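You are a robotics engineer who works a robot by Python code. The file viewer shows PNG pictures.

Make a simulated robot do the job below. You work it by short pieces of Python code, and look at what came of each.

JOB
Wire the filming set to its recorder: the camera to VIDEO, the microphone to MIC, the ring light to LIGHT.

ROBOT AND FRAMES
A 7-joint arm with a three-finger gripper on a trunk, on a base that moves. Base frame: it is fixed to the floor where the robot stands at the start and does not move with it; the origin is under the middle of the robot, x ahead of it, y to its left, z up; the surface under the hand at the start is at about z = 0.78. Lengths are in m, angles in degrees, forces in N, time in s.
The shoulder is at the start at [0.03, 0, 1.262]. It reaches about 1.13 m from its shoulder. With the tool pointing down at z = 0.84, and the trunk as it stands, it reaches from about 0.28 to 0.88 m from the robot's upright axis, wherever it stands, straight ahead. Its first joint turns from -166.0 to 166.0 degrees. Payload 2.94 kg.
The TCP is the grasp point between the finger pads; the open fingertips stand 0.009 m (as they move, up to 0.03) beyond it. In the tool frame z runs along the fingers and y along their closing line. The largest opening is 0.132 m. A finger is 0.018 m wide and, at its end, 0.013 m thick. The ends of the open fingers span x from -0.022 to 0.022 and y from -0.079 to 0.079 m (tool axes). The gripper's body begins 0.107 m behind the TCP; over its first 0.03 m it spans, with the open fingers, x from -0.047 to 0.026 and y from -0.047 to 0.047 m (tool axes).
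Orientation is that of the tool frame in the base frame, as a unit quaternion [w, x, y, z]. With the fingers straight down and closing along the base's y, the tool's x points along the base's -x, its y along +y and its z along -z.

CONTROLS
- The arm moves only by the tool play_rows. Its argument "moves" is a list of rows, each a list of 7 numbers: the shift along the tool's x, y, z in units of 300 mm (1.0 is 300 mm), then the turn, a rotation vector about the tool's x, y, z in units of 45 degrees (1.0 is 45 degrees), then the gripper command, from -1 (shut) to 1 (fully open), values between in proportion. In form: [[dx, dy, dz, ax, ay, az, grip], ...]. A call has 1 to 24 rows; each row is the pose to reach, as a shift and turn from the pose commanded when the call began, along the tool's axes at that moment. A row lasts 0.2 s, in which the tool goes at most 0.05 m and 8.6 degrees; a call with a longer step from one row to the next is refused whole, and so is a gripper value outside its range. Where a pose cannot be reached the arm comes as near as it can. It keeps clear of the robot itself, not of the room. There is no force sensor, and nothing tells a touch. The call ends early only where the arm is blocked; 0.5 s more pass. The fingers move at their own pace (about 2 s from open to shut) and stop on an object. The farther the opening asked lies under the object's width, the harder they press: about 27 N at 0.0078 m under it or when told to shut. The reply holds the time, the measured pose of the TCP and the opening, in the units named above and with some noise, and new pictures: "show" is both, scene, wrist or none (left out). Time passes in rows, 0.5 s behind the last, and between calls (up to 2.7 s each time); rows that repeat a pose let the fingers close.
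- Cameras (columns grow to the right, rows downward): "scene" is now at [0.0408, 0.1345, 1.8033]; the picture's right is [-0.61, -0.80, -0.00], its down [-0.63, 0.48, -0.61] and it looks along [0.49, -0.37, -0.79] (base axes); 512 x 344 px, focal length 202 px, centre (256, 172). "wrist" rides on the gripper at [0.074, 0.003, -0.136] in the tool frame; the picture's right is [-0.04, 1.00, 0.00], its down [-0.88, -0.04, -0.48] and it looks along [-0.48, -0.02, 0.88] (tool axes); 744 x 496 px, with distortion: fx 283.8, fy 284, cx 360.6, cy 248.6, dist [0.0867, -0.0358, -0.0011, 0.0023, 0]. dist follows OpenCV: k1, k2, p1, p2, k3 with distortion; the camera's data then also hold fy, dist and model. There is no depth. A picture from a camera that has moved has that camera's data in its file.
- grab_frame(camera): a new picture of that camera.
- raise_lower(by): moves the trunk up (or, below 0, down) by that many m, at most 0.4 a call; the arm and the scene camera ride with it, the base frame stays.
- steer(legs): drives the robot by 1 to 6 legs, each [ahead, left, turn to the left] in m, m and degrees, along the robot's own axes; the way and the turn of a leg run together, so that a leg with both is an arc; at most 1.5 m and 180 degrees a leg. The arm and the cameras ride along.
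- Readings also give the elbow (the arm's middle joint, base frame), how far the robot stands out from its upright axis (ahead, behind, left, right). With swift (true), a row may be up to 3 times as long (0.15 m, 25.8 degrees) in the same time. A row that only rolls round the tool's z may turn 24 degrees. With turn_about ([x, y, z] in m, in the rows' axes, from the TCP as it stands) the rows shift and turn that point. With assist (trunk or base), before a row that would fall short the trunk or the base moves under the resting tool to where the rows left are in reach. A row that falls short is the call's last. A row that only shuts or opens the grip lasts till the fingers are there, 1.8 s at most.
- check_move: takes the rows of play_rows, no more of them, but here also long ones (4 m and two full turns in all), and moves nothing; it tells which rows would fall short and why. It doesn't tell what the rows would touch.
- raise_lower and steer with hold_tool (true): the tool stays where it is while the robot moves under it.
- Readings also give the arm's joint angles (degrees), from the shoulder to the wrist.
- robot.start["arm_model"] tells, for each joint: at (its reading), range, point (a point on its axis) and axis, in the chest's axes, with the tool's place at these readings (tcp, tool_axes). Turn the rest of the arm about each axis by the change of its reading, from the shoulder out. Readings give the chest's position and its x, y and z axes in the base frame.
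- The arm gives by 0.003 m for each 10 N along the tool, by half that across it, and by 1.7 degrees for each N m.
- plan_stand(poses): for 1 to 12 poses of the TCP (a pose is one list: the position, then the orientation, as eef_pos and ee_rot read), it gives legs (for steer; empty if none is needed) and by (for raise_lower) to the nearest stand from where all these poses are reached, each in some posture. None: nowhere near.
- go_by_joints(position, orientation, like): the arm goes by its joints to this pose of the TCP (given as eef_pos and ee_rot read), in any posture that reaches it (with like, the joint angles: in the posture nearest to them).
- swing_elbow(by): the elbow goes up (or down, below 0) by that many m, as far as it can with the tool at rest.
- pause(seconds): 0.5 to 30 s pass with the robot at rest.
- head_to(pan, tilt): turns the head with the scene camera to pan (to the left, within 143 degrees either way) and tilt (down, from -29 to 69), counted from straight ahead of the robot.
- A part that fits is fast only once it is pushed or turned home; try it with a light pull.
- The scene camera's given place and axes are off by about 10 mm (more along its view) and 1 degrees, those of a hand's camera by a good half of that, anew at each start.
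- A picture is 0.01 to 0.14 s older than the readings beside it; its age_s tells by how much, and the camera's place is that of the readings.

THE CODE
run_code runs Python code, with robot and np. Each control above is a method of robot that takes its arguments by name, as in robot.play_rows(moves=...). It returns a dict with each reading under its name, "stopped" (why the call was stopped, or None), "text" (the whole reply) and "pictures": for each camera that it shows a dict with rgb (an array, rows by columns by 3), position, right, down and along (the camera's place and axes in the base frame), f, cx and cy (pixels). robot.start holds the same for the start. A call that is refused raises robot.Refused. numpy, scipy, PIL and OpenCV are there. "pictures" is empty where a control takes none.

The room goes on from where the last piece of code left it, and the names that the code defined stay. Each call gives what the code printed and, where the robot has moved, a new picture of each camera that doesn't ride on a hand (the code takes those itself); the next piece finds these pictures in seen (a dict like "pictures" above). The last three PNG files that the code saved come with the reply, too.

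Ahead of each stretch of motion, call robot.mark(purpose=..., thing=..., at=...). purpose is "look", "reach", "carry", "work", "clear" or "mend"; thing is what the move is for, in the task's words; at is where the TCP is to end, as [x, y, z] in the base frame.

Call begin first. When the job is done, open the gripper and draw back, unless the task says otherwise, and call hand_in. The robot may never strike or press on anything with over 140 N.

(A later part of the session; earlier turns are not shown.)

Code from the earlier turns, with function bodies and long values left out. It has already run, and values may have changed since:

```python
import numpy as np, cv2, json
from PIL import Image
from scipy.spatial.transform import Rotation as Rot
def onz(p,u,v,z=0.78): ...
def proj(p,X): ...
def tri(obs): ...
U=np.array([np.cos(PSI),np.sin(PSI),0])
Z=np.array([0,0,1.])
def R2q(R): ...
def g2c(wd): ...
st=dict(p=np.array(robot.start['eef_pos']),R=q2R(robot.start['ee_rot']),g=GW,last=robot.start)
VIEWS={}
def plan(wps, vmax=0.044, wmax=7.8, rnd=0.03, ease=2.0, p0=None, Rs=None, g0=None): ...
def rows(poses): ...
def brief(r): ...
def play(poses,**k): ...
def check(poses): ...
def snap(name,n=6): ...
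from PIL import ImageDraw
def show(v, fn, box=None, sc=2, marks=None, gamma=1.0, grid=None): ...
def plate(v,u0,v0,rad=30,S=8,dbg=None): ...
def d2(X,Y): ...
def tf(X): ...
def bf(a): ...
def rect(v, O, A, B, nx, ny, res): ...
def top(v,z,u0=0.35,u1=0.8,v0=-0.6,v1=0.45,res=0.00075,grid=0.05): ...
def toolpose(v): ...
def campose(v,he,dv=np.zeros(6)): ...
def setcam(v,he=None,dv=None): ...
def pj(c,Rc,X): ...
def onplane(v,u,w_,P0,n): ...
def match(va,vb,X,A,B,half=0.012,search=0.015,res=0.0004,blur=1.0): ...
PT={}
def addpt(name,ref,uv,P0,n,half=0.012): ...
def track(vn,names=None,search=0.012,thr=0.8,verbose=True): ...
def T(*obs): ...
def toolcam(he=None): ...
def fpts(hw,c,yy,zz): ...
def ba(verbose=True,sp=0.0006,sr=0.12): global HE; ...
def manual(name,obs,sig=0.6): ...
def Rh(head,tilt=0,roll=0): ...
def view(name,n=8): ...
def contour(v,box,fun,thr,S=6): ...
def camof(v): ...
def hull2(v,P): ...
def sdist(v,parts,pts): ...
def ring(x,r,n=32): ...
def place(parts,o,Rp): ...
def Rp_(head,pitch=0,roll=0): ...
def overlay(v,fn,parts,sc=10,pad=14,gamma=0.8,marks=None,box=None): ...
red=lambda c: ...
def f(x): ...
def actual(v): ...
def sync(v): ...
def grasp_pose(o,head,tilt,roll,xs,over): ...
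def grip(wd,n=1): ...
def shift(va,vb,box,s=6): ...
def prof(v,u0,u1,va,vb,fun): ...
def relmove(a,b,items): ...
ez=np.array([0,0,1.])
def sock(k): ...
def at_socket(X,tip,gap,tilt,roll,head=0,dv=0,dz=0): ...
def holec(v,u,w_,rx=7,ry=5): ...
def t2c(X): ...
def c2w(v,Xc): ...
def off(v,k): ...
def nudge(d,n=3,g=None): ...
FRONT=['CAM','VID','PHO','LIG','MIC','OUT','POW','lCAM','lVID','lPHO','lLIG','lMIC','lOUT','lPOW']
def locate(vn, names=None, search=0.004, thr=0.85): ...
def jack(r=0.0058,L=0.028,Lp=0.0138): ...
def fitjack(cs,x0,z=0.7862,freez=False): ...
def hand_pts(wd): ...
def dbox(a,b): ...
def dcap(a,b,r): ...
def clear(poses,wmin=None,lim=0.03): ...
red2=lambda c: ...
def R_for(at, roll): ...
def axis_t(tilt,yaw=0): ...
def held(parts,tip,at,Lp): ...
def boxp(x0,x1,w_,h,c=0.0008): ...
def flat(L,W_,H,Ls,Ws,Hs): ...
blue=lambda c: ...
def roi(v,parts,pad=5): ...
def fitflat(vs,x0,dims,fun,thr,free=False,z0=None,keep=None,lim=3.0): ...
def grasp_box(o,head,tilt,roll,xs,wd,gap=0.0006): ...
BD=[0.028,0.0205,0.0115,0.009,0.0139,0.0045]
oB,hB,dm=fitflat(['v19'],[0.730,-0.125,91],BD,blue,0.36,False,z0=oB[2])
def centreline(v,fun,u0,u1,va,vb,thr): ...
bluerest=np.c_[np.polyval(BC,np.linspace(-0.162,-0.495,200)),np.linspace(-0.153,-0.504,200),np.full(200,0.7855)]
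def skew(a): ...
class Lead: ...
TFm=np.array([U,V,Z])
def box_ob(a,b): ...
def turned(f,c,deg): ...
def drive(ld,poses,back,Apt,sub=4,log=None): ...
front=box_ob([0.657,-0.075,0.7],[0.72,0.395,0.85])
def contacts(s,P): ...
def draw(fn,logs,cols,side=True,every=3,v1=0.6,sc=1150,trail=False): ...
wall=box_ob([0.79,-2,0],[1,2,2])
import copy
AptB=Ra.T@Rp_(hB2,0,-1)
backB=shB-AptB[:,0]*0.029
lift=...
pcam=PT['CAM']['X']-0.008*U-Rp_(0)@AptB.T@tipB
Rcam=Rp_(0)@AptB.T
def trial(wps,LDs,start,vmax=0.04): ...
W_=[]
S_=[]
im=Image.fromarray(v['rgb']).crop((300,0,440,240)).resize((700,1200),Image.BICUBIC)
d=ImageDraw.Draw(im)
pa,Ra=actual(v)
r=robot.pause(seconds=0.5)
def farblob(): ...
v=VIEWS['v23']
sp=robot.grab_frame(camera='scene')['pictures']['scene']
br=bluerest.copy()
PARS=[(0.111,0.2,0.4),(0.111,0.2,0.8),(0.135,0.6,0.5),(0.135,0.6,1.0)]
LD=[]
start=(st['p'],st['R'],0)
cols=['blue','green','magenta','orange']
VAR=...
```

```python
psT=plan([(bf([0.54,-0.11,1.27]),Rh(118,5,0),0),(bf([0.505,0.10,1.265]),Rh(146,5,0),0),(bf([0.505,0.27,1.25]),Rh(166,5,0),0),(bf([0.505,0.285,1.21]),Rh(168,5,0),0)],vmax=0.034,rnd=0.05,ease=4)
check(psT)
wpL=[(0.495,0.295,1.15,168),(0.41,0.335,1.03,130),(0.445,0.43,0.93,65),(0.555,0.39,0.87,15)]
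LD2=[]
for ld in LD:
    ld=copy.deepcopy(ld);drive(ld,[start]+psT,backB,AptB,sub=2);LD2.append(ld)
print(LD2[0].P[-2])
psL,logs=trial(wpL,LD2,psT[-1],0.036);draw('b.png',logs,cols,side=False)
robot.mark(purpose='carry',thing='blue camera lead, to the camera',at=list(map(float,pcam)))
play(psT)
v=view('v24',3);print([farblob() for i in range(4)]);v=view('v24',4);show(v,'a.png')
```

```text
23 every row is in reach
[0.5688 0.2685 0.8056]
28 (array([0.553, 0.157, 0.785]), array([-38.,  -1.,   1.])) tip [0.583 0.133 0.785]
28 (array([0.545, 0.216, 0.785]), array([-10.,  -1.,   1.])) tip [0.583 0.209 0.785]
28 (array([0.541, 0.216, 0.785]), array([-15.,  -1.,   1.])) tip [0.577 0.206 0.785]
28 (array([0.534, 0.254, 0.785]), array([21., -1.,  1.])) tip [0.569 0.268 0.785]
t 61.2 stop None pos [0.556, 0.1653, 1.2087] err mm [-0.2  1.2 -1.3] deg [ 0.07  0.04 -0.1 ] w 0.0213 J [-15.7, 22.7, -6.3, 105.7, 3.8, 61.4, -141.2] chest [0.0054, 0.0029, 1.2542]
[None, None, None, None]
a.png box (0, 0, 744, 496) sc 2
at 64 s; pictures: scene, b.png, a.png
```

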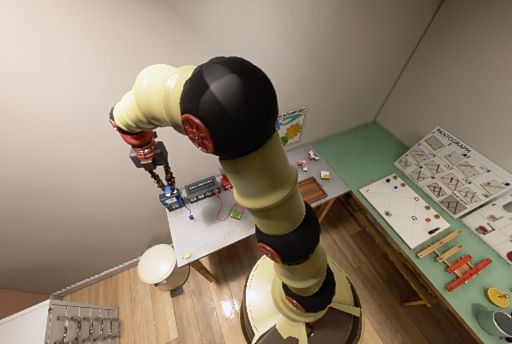

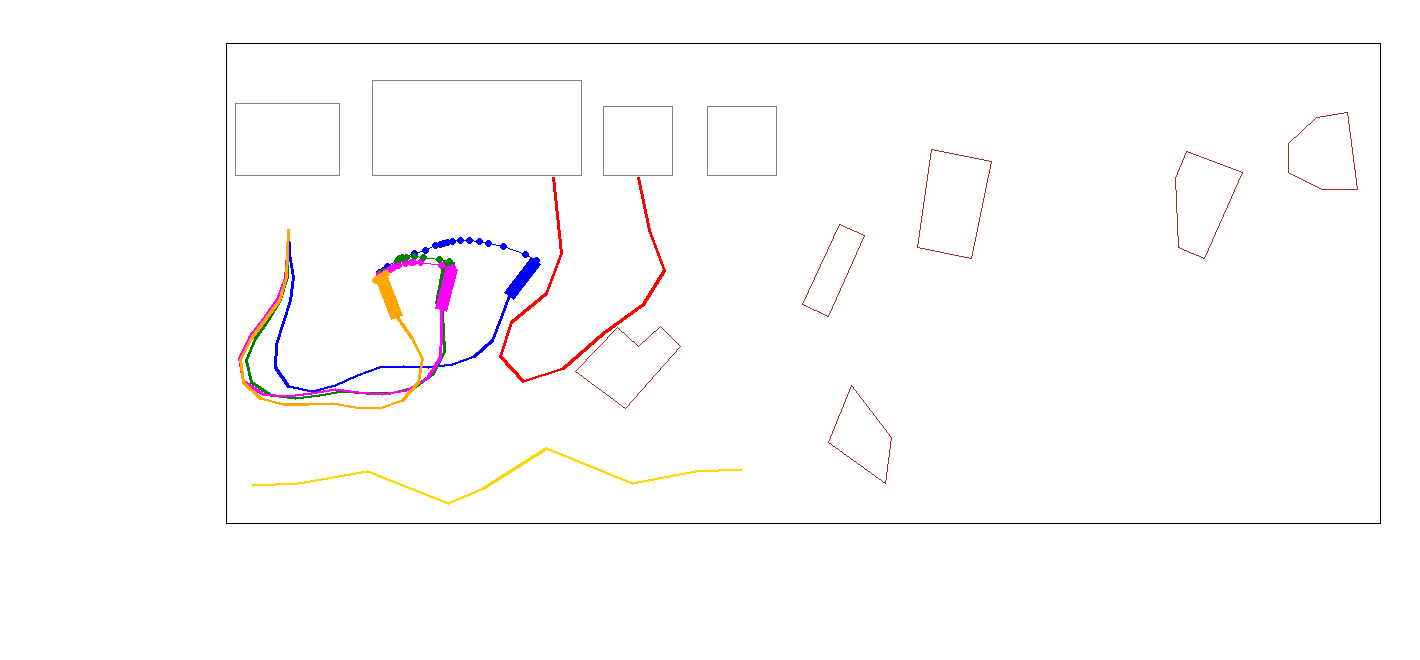

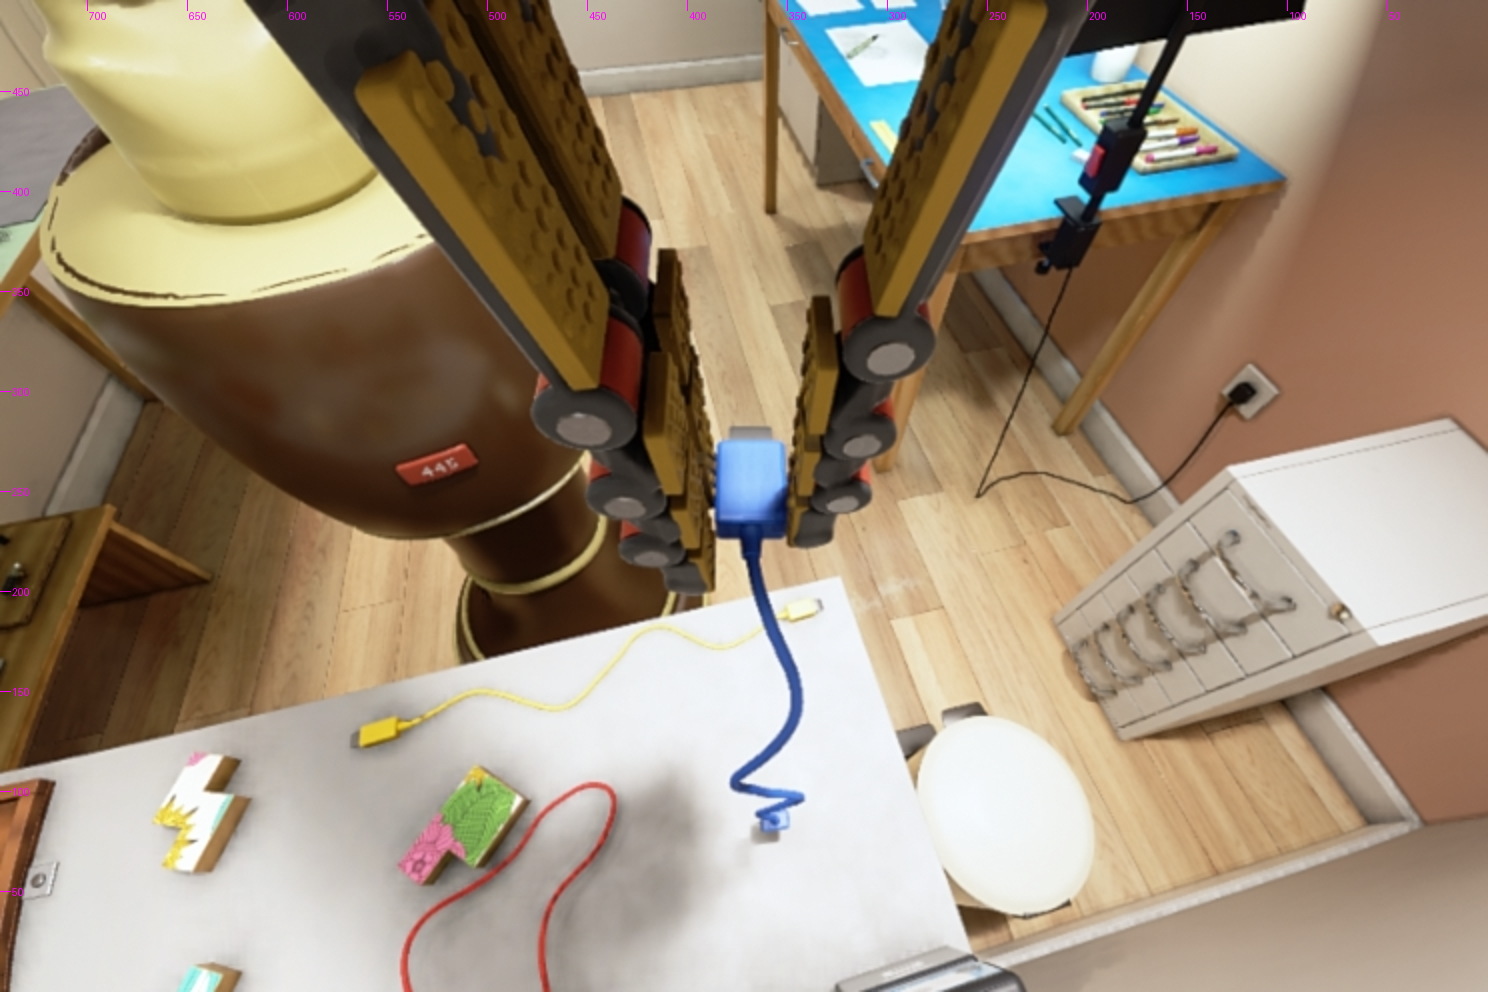

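```python
vv,uu=centreline(VIEWS['v24'],lambda c:(c[...,0]+c[...,1]-2*c[...,2])/(c[...,0]+c[...,1]+60),0.358,0.44,0.335,-0.002,0.08)
top(VIEWS['v24'],0.785,0.34,0.62,-0.1,0.42,0.00036,0.02).save('c.png')
psL=plan([(bf(a[:3]),Rh(a[3],5,0),0) for a in wpL]+[(pcam-0.025*U+0.004*Z,Rcam,0),(pcam,Rcam,0)],vmax=0.036,wmax=7.5,rnd=0.04)
clear(psL,0.021);check(psL)
robot.mark(purpose='carry',thing='blue camera lead, plug to the camera',at=list(map(float,pcam)))
r=play(psL[:len(psL)-24]) if len(psL)>24 else None
r=play(psL[max(0,len(psL)-24):])
v=view('v25');locate('v25');show(v,'a.png');show(v,'b.png',(330,210,410,330),9,gamma=0.7,marks=[proj(v,PT['CAM']['X'])[0]])
```

```text
clear {'camb': (0.0186, 26), 'cam': (0.0248, 26), 'camh': (0.0271, 26)}
27 every row is in reach
t 65.9 stop None pos [0.5438, 0.1802, 1.1447] err mm [-0.4  0.8  0.5] deg [0.2  0.02 0.  ] w 0.0213 J [-17.4, 24.3, -2.6, 108.9, 4.8, 52.7, -138.0] chest [0.0055, 0.0033, 1.2542]
t 71.9 stop None pos [0.6754, 0.2046, 0.8467] err mm [-0.1  1.3  0.8] deg [ 0.01  0.17 -0.15] w 0.0213 J [-19.0, 55.6, 6.6, 86.3, -8.0, 27.7, 38.8] chest [0.0079, 0.004, 1.255]
dv [ 0.2 -1.6  0.3] [ 0.07 -0.04  0.2 ] {'CAM': [0.6, -0.2], 'VID': [-0.8, -0.1], 'PHO': [2.8, 0.1], 'LIG': [0.4, 0.0], 'lCAM': [-0.3, -0.0], 'lVID': [-0.5, 0.1], 'lPHO': [-0.4, 0.1]}
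a.png box (0, 0, 744, 496) sc 2
b.png box (330, 210, 410, 330) sc 9
at 72 s; pictures: scene, c.png, a.png, b.png
```

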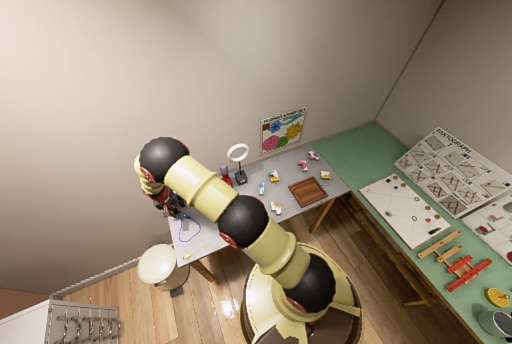

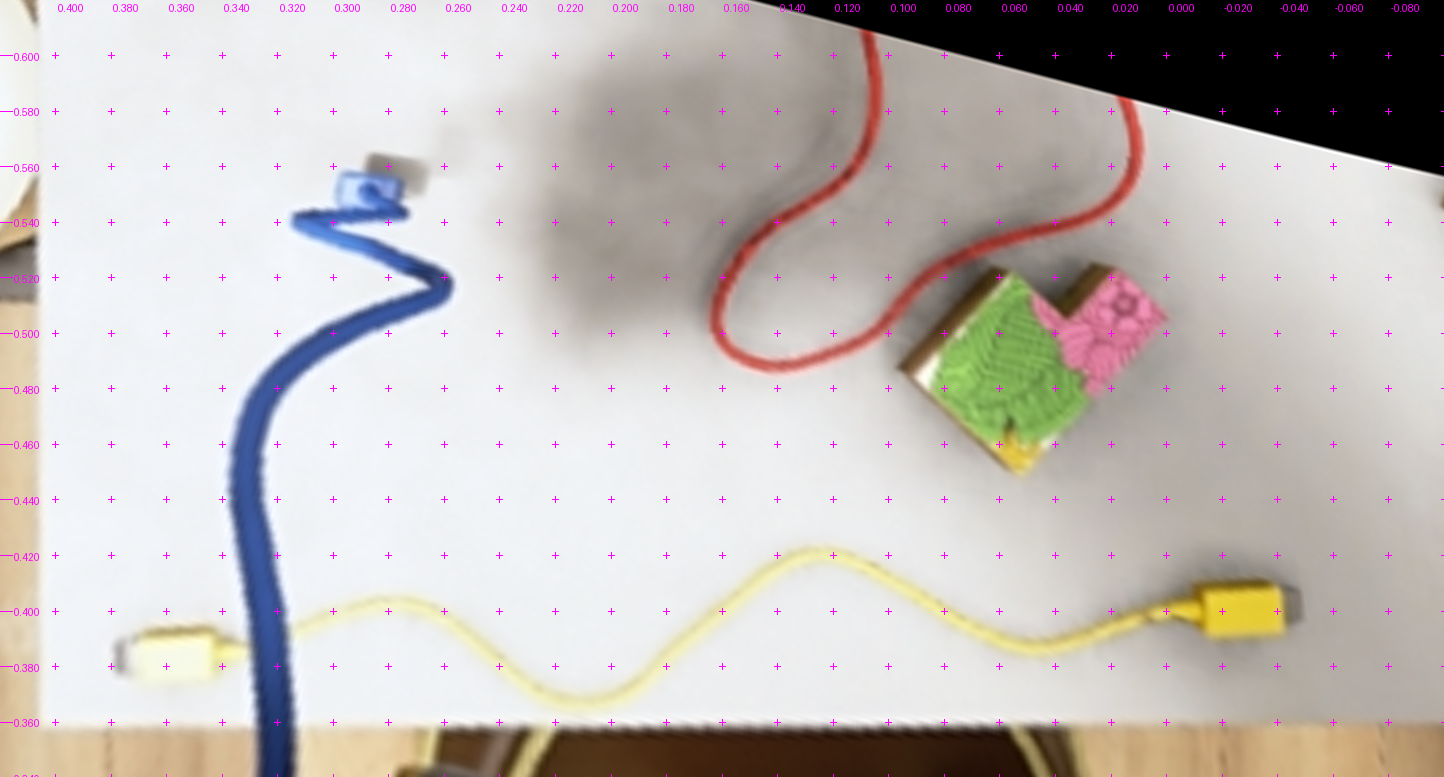

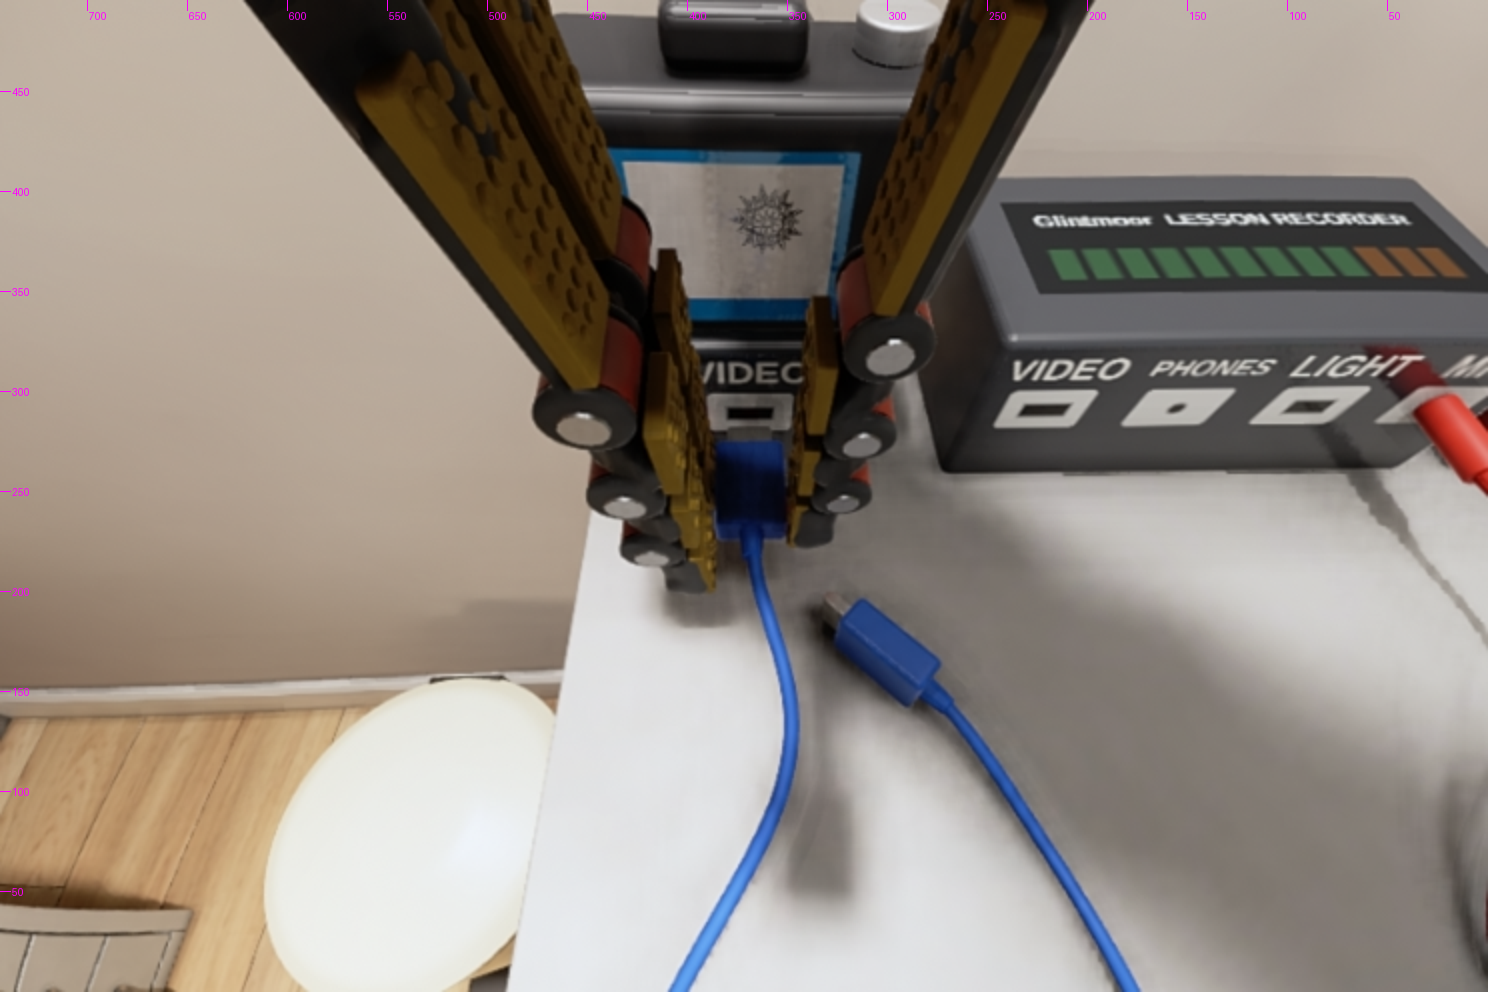

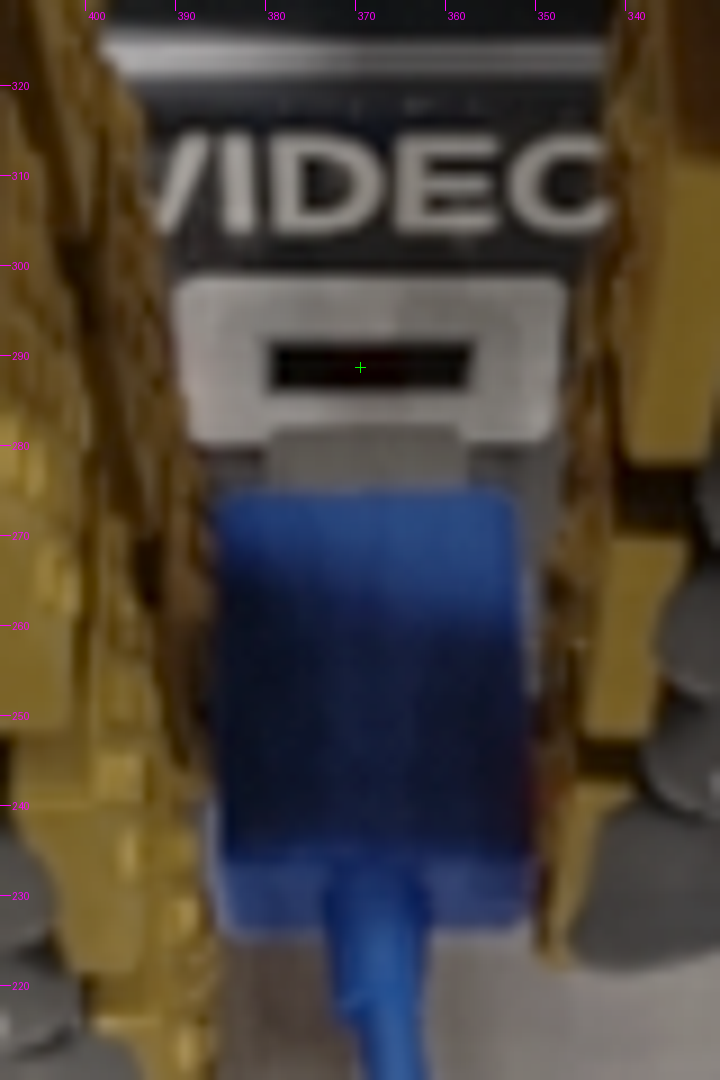

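```python
PT['PHO']['obs'].pop('v15',None);PT['PHO']['X']=bf([0.6563,0.2065,0.8195])
for k in ('pinkfl','leaf','leaf2'): PT[k]['dead']=True
track('v25',FRONT,search=0.004,thr=0.85);track('v19',['bluefl','teal'],search=0.003,thr=0.8);track('v9',FRONT,search=0.003,thr=0.9,verbose=False)
v=VIEWS['v25'];h=holec(v,368.5,288.7,15,5);print(h,PT['CAM']['obs']);PT['CAM']['obs']['v25']=(*h,0.25)
ba(False)
for k in FRONT: print(k,tf(PT[k]['X']),{vn:round(float(np.linalg.norm(proj(VIEWS[vn],PT[k]['X'])[0]-o[:2])),1) for vn,o in PT[k]['obs'].items()})
print('dv',v['dv'][:3]*1e3,np.degrees(v['dv'][3:]))
oB2,hB2,dm=fitflat(['v0','v1','v12','v19','v20'],[0.730,-0.125,91],BD,blue,0.36,True,z0=0.786,keep={'v12':lambda c:c[:,0]<365})
oB3,hB3,_=fitflat(['v20'],[*tf(oB2)[:2],hB2],[*dm,*BD[3:]],blue,0.36,False,z0=oB2[2]);pa,Ra=actual(VIEWS['v20']);print('in tool before closing',Ra.T@(oB3-pa))
show(VIEWS['v22'],'a.png',(345,220,392,290),16,gamma=0.8);show(v,'b.png',(345,220,392,302),14,gamma=0.6)
```

```text
v25 [('CAM', 0.87, [-0.6, 0.2]), ('VID', 0.99, [0.8, 0.1]), ('PHO', 0.99, [0.2, -0.0]), ('LIG', 0.98, [-0.4, -0.0]), ('lCAM', 0.88, [0.3, 0.1]), ('lVID', 0.94, [0.5, -0.1]), ('lPHO', 0.95, [0.4, -0.1])]
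v19 [('bluefl', 0.93, [-0.1, -0.1]), ('teal', 0.95, [-1.6, -0.3])]
[368.1504 288.8406] {'v2': (np.float64(574.9352450730908), np.float64(199.8330664885345), 0.3), 'v1': (np.float64(696.6334518747103), np.float64(235.64883275519477), 0.35), 'v3': (np.float64(289.67472986981306), np.float64(226.00734374749618), 0.35), 'v25': (np.float64(368.7525797664112), np.float64(288.83856905511317), 0.35)}
HE mm [-0.9 -4.1 12.9] deg [ 0.33  0.1  -0.67] ztip 0.0081 sd [0.4 0.3 0.9] [0.09 0.14 0.07] cost 15.7 n 105
CAM [0.656  0.3498 0.819 ] {'v2': 0.1, 'v1': 0.2, 'v3': 0.5, 'v25': 0.1}
VID [0.6563 0.2508 0.8189] {'v2': 0.1, 'v1': 0.1, 'v6': 0.0, 'v25': 0.0, 'v9': 0.0}
PHO [0.6565 0.2067 0.8188] {'v2': 0.0, 'v6': 0.0, 'v25': 0.1, 'v9': 0.0}
LIG [0.6568 0.1625 0.8186] {'v2': 0.2, 'v15': 0.1, 'v25': 0.1}
MIC [0.6569 0.1185 0.8186] {'v2': 0.1, 'v6': 0.0}
OUT [0.6569 0.0446 0.8189] {'v2': 0.1, 'v1': 0.1, 'v6': 0.1, 'v15': 0.1, 'v9': 0.1}
POW [ 0.6571 -0.0454  0.8187] {'v2': 0.0, 'v0': 0.3, 'v1': 0.3, 'v6': 0.0, 'v15': 0.1, 'v9': 0.1}
lCAM [0.6563 0.3508 0.8373] {'v2': 0.0, 'v1': 0.2, 'v3': 0.3, 'v25': 0.2}
lVID [0.6565 0.2514 0.8375] {'v2': 0.1, 'v1': 0.1, 'v6': 0.0, 'v25': 0.0, 'v9': 0.0}
lPHO [0.6566 0.207  0.8375] {'v2': 0.1, 'v6': 0.0, 'v25': 0.0, 'v9': 0.0}
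lLIG [0.654  0.1629 0.8395] {'v2': 0.0}
lMIC [0.654  0.1198 0.8394] {'v2': 0.0}
lOUT [0.6571 0.0449 0.8368] {'v2': 0.0, 'v1': 0.1, 'v6': 0.0, 'v9': 0.1}
lPOW [ 0.6572 -0.0443  0.8372] {'v2': 0.1, 'v0': 0.1, 'v1': 0.1, 'v6': 0.1, 'v15': 0.0, 'v9': 0.1}
dv [ 0.0172 -0.2911  0.1779] [-0.0468 -0.0021  0.045 ]
shoulder [ 0.7301 -0.1244  0.785 ] head 91.6 dims [0.0293 0.0208 0.0102] cost 50.0
shoulder [ 0.7302 -0.1244  0.785 ] head 91.3 dims [0.0293 0.0209 0.0102] cost 11.0
in tool before closing [-0.0241 -0.0002  0.0295]
a.png box (345, 220, 392, 290) sc 16
b.png box (345, 220, 392, 302) sc 14
at 72 s; pictures: a.png, b.png
```

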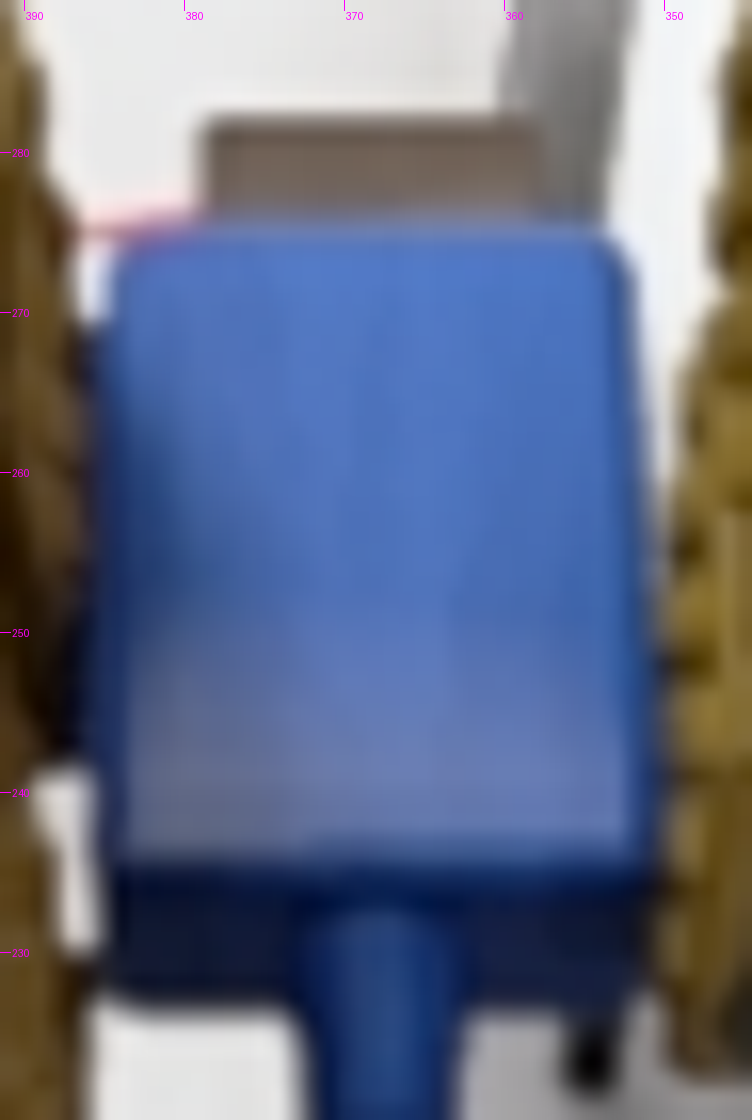

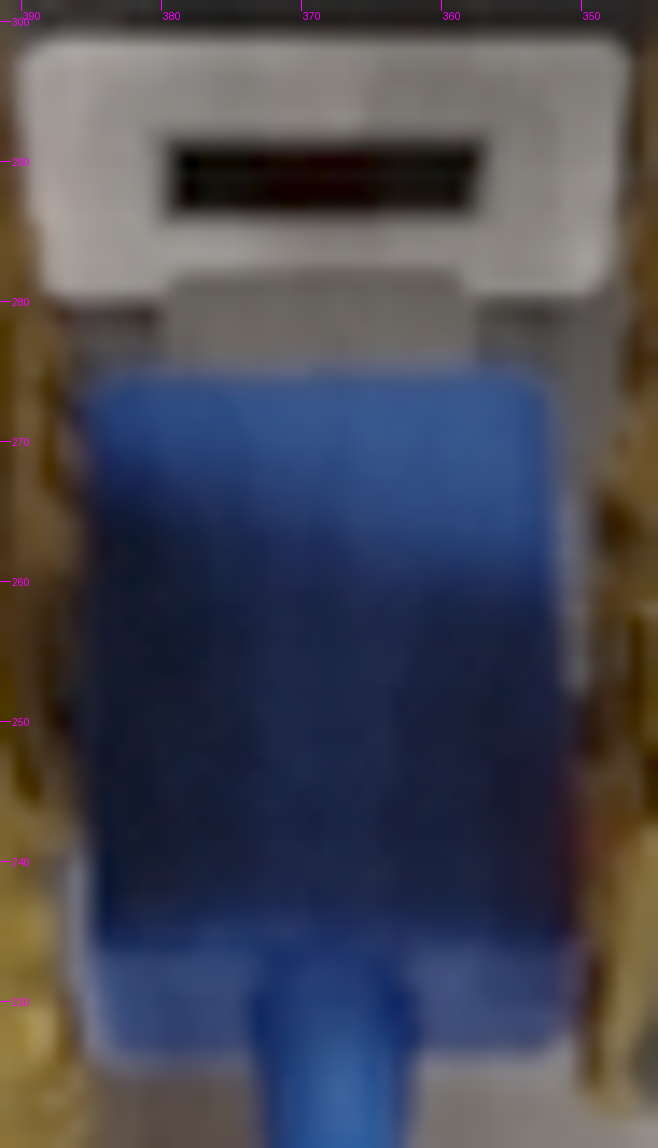

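```python
v=VIEWS['v25'];tc=toolcam();e_=onplane(tc,368.5,282.3,ez*0.0273,ez);tipB=e_-AptB[:,2]*0.00225;print(e_,tipB)
TIPC=t2c(tipB);d=off(v,'CAM');pa,Ra=actual(v);print('plug yaw,pitch,roll',Rot.from_matrix(TFm@Ra@AptB).as_euler('ZYX',degrees=True))
robot.mark(purpose='work',thing='blue plug into the camera VIDEO',at=list(map(float,st['p']+0.017*U)))
p0=st['p'].copy();play([(p0+bf([a,-d[1],-d[2]]),st['R'],0) for a in (0.003,0.006,0.0085,0.003-d[0]+0.0005)])
v=view('v26');locate('v26',['VID','PHO','LIG','lVID','lPHO','lCAM']);d=off(v,'CAM');show(v,'b.png',(342,255,396,305),18,gamma=0.6,marks=[proj(v,PT['CAM']['X'])[0]])
```

```text
[-0.0324 -0.0003  0.0273] [-0.0322 -0.0003  0.0295]
tip - hole (u,v,z) mm [-9.1  0.3  1.8] act-cmd [-0.2  1.   1.6]
plug yaw,pitch,roll [-0.1482  0.1535 -0.1082]
t 72.9 stop None pos [0.6858, 0.2022, 0.8457] err mm [-1.9  2.1  1.6] deg [0.02 0.29 0.07] w 0.0213 J [-18.4, 56.8, 6.1, 84.5, -7.5, 28.9, 37.6] chest [0.0069, 0.0052, 1.2557]
dv [-0.2 -0.5  0.3] [-0.06  0.   -0.  ] {'VID': [-0.1, 0.0], 'PHO': [0.1, -0.0], 'LIG': [-0.0, 0.1], 'lVID': [0.0, -0.1], 'lPHO': [-0.1, 0.1]}
tip - hole (u,v,z) mm [0.8 0.2 0.8] act-cmd [-2.8  1.1  2.4]
b.png box (342, 255, 396, 305) sc 18
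at 73 s; pictures: scene, b.png
```

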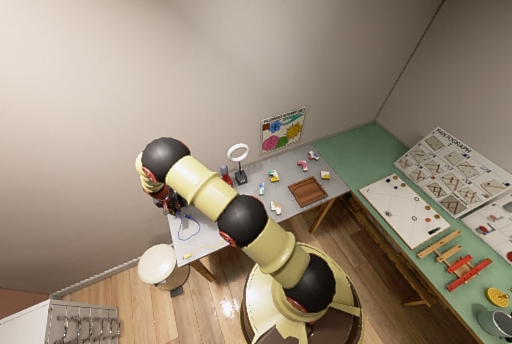

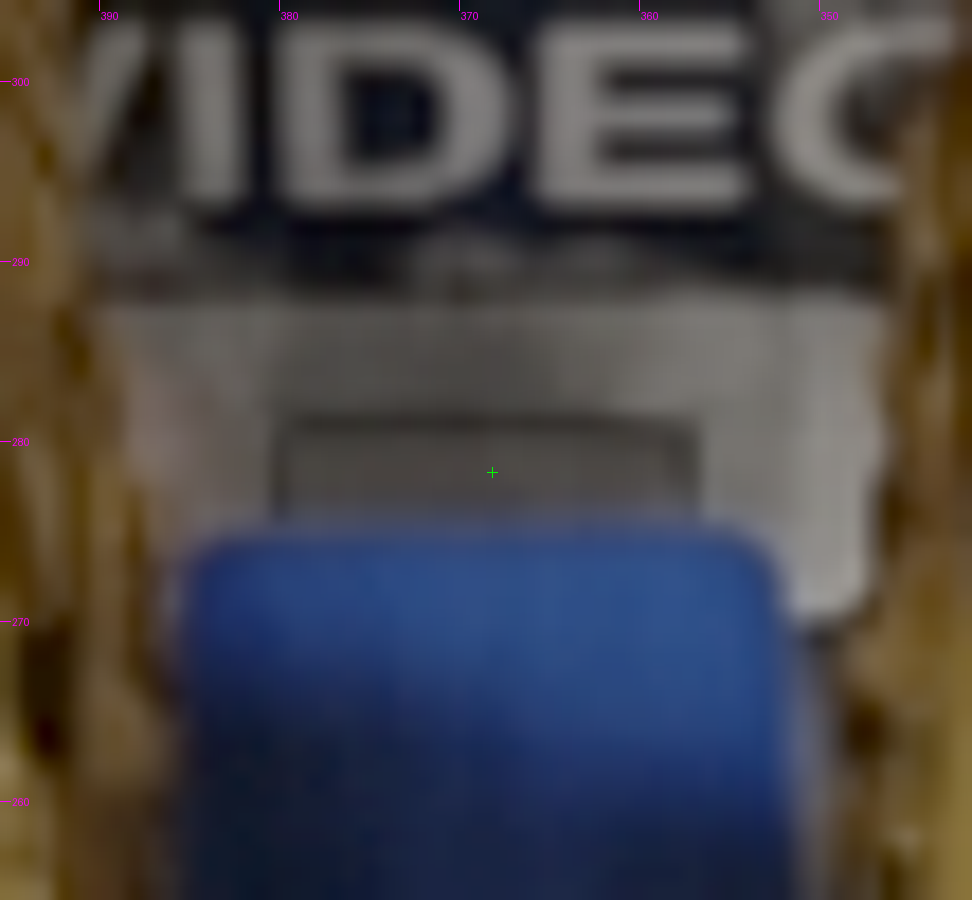

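```python
p0=st['p'].copy();play([(p0+bf([a,-0.0002,b]),st['R'],0) for a,b in ((0.0005,-0.001),(0.002,-0.0012),(0.004,-0.0012),(0.005,-0.0012))])
v=view('v27');locate('v27',['VID','PHO','LIG','lVID','lPHO']);d=off(v,'CAM');show(v,'b.png',(342,255,396,305),18,gamma=0.6,marks=[proj(v,PT['CAM']['X'])[0]])
print('plug shift',shift(VIEWS['v25'],v,(356,212,380,240)))
```

```text
t 74.1 stop None pos [0.6875, 0.2003, 0.8455] err mm [-5.   1.5  2.6] deg [0.04 0.51 0.07] w 0.0213 J [-18.2, 57.5, 5.9, 83.6, -7.2, 29.7, 37.2] chest [0.0032, 0.0034, 1.2558]
dv [-0.6 -0.4  0.4] [-0.11  0.02 -0.04] {'VID': [0.0, -0.0], 'PHO': [0.2, -0.1], 'LIG': [-0.1, 0.1], 'lVID': [0.0, -0.1], 'lPHO': [-0.1, 0.1]}
tip - hole (u,v,z) mm [ 3.6 -0.3  0.5] act-cmd [-5.   0.9  3.5]
b.png box (342, 255, 396, 305) sc 18
plug shift (array([ 0.17, -0.17]), 0.99)
at 74 s; pictures: scene, b.png
```

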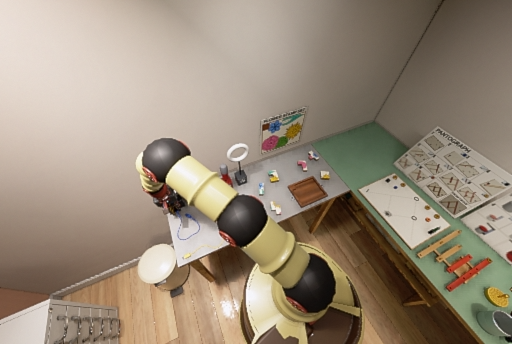

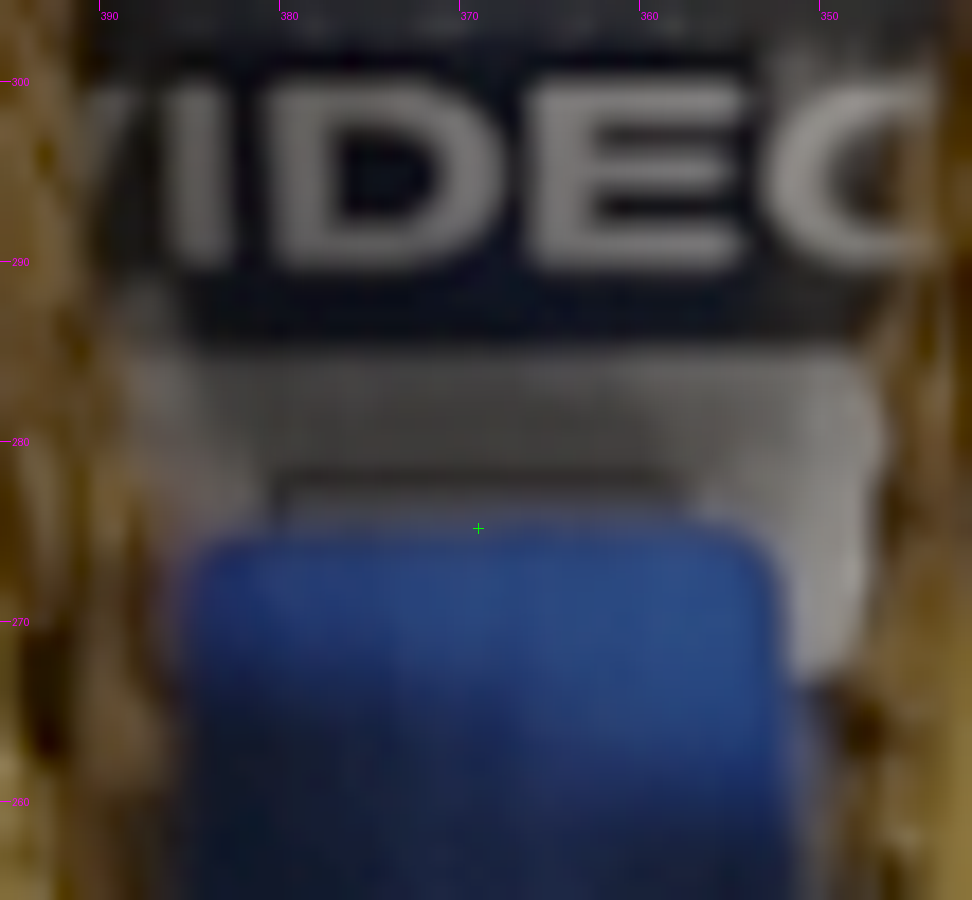

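```python
p0=st['p'].copy();play([(p0+bf([a,0.0002,b]),st['R'],0) for a,b in ((0.0015,0.0012),(0.0035,0.0014),(0.0055,0.0014),(0.007,0.0014),(0.0075,0.0014))])
v=view('v28');locate('v28',['VID','PHO','LIG','lVID','lPHO']);d=off(v,'CAM');show(v,'b.png',(342,255,396,305),18,gamma=0.6,marks=[proj(v,PT['CAM']['X'])[0]])
print('plug shift',shift(VIEWS['v25'],v,(356,212,380,240)))
pa,Ra=actual(v);sh=onplane(toolcam(),368.3,275.0,ez*(0.0285-0.0051),ez);print('shoulder gap mm',1e3*(PT['CAM']['X']-pa-Ra@sh)@U)
```

```text
t 75.5 stop None pos [0.6921, 0.2008, 0.8445] err mm [-7.8  3.5  0.2] deg [ 0.09  0.85 -0.05] w 0.0213 J [-17.9, 58.2, 5.5, 82.4, -6.4, 30.9, 36.2] chest [0.0041, 0.0034, 1.2558]
dv [ 0.3 -0.3  1. ] [-0.12 -0.    0.03] {'VID': [0.1, 0.0], 'PHO': [0.0, 0.1], 'LIG': [-0.0, 0.1], 'lVID': [0.0, -0.1], 'lPHO': [-0.1, 0.0]}
tip - hole (u,v,z) mm [ 7.4 -0.2  0.5] act-cmd [-8.5  0.9  2.3]
b.png box (342, 255, 396, 305) sc 18
plug shift (array([0.17, 0.  ]), 0.98)
shoulder gap mm 0.9786048615546563
at 76 s; pictures: scene, b.png
```

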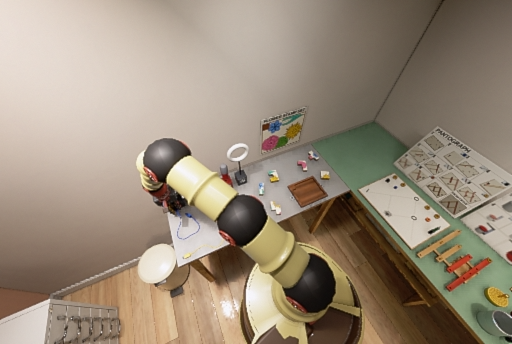

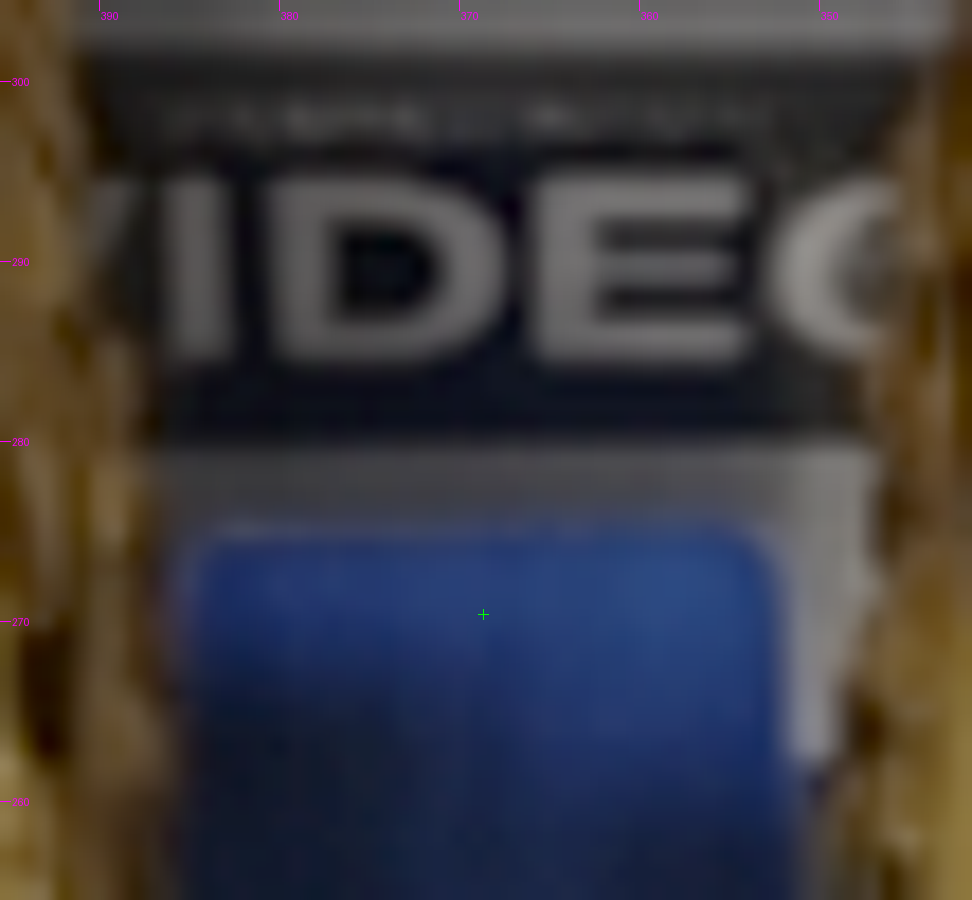

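```python
p0=st['p'].copy();play([(p0+bf([a,0,0.0003]),st['R'],0) for a in (0.0015,0.0028,0.003)])
v=view('v29');locate('v29',['VID','PHO','LIG','lVID','lPHO']);d=off(v,'CAM');show(v,'b.png',(342,255,396,305),18,gamma=0.6,marks=[proj(v,PT['CAM']['X'])[0]])
print('plug shift',shift(VIEWS['v28'],v,(356,212,380,240)),'label shift',shift(VIEWS['v28'],v,(352,281,385,298)))
```

```text
t 76.2 stop None pos [0.6925, 0.2006, 0.8442] err mm [-10.3   4.   -0.4] deg [0.15 1.54 0.17] w 0.0207 J [-17.7, 58.7, 5.3, 81.8, -5.6, 31.7, 35.0] chest [0.0017, 0.0053, 1.256]
dv [ 0.1 -0.1  1. ] [-0.15  0.    0.01] {'VID': [0.2, 0.0], 'PHO': [0.1, 0.0], 'LIG': [-0.1, 0.1], 'lVID': [0.0, -0.1], 'lPHO': [-0.2, 0.1]}
tip - hole (u,v,z) mm [ 7.8 -0.3 -0.4] act-cmd [-10.8   0.7   1.5]
b.png box (342, 255, 396, 305) sc 18
plug shift (array([0.17, 0.  ]), 0.99) label shift (array([0., 0.]), 0.99)
at 76 s; pictures: scene, b.png
```

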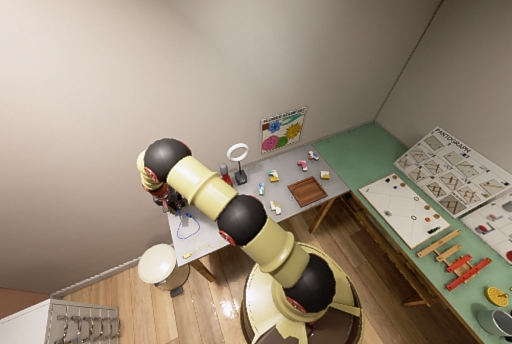

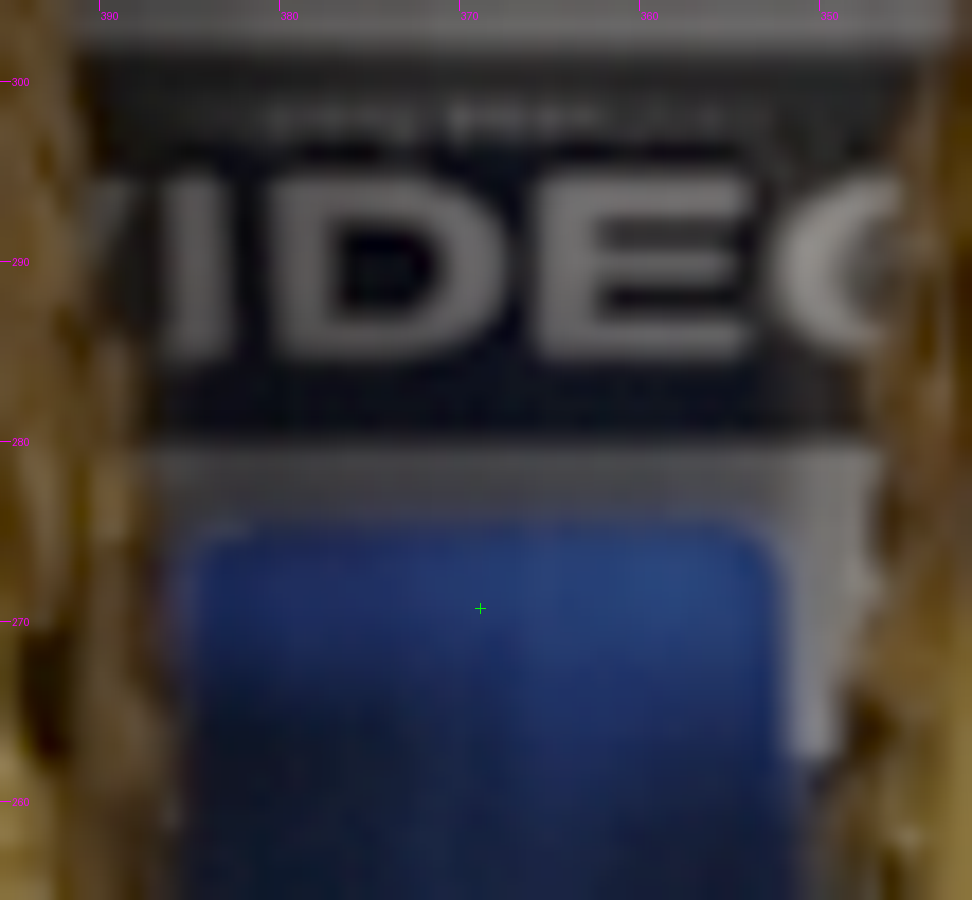

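```python
p0=st['p'].copy();play([(p0+bf([a,0,0]),st['R'],0) for a in (-0.003,-0.0065,-0.01,-0.0122,-0.0127)])
v=view('v30');locate('v30',['VID','PHO','LIG','lVID','lPHO']);d=off(v,'CAM')
print('plug shift',shift(VIEWS['v28'],v,(356,212,380,240)),'label shift',shift(VIEWS['v28'],v,(352,281,385,298)))
show(v,'a.png');show(v,'b.png',(250,100,360,200),11,gamma=0.7)
ss=np.array([robot.grab_frame(camera='scene')['pictures']['scene']['rgb'] for i in range(6)],float).mean(0).astype(np.uint8)
Image.fromarray(ss).crop((155,190,235,270)).resize((960,960),Image.BICUBIC).save('c.png')
```

```text
t 77.5 stop None pos [0.6922, 0.2004, 0.8446] err mm [1.8 0.9 0. ] deg [0.02 0.29 0.07] w 0.0207 J [-18.2, 57.2, 6.1, 83.7, -7.3, 29.3, 37.2] chest [0.0083, 0.0034, 1.2557]
dv [-0.1 -0.1  0.2] [-0.02 -0.   -0.  ] {'VID': [0.1, -0.0], 'PHO': [0.0, 0.0], 'LIG': [-0.0, 0.0], 'lVID': [-0.0, -0.0], 'lPHO': [-0.1, 0.0]}
tip - hole (u,v,z) mm [ 7.8 -0.3 -0.4] act-cmd [1.3 0.7 0.8]
plug shift (array([ 0.  , -0.17]), 0.99) label shift (array([0.  , 0.83]), 0.99)
a.png box (0, 0, 744, 496) sc 2
b.png box (250, 100, 360, 200) sc 11
at 78 s; pictures: scene, a.png, b.png, c.png
```

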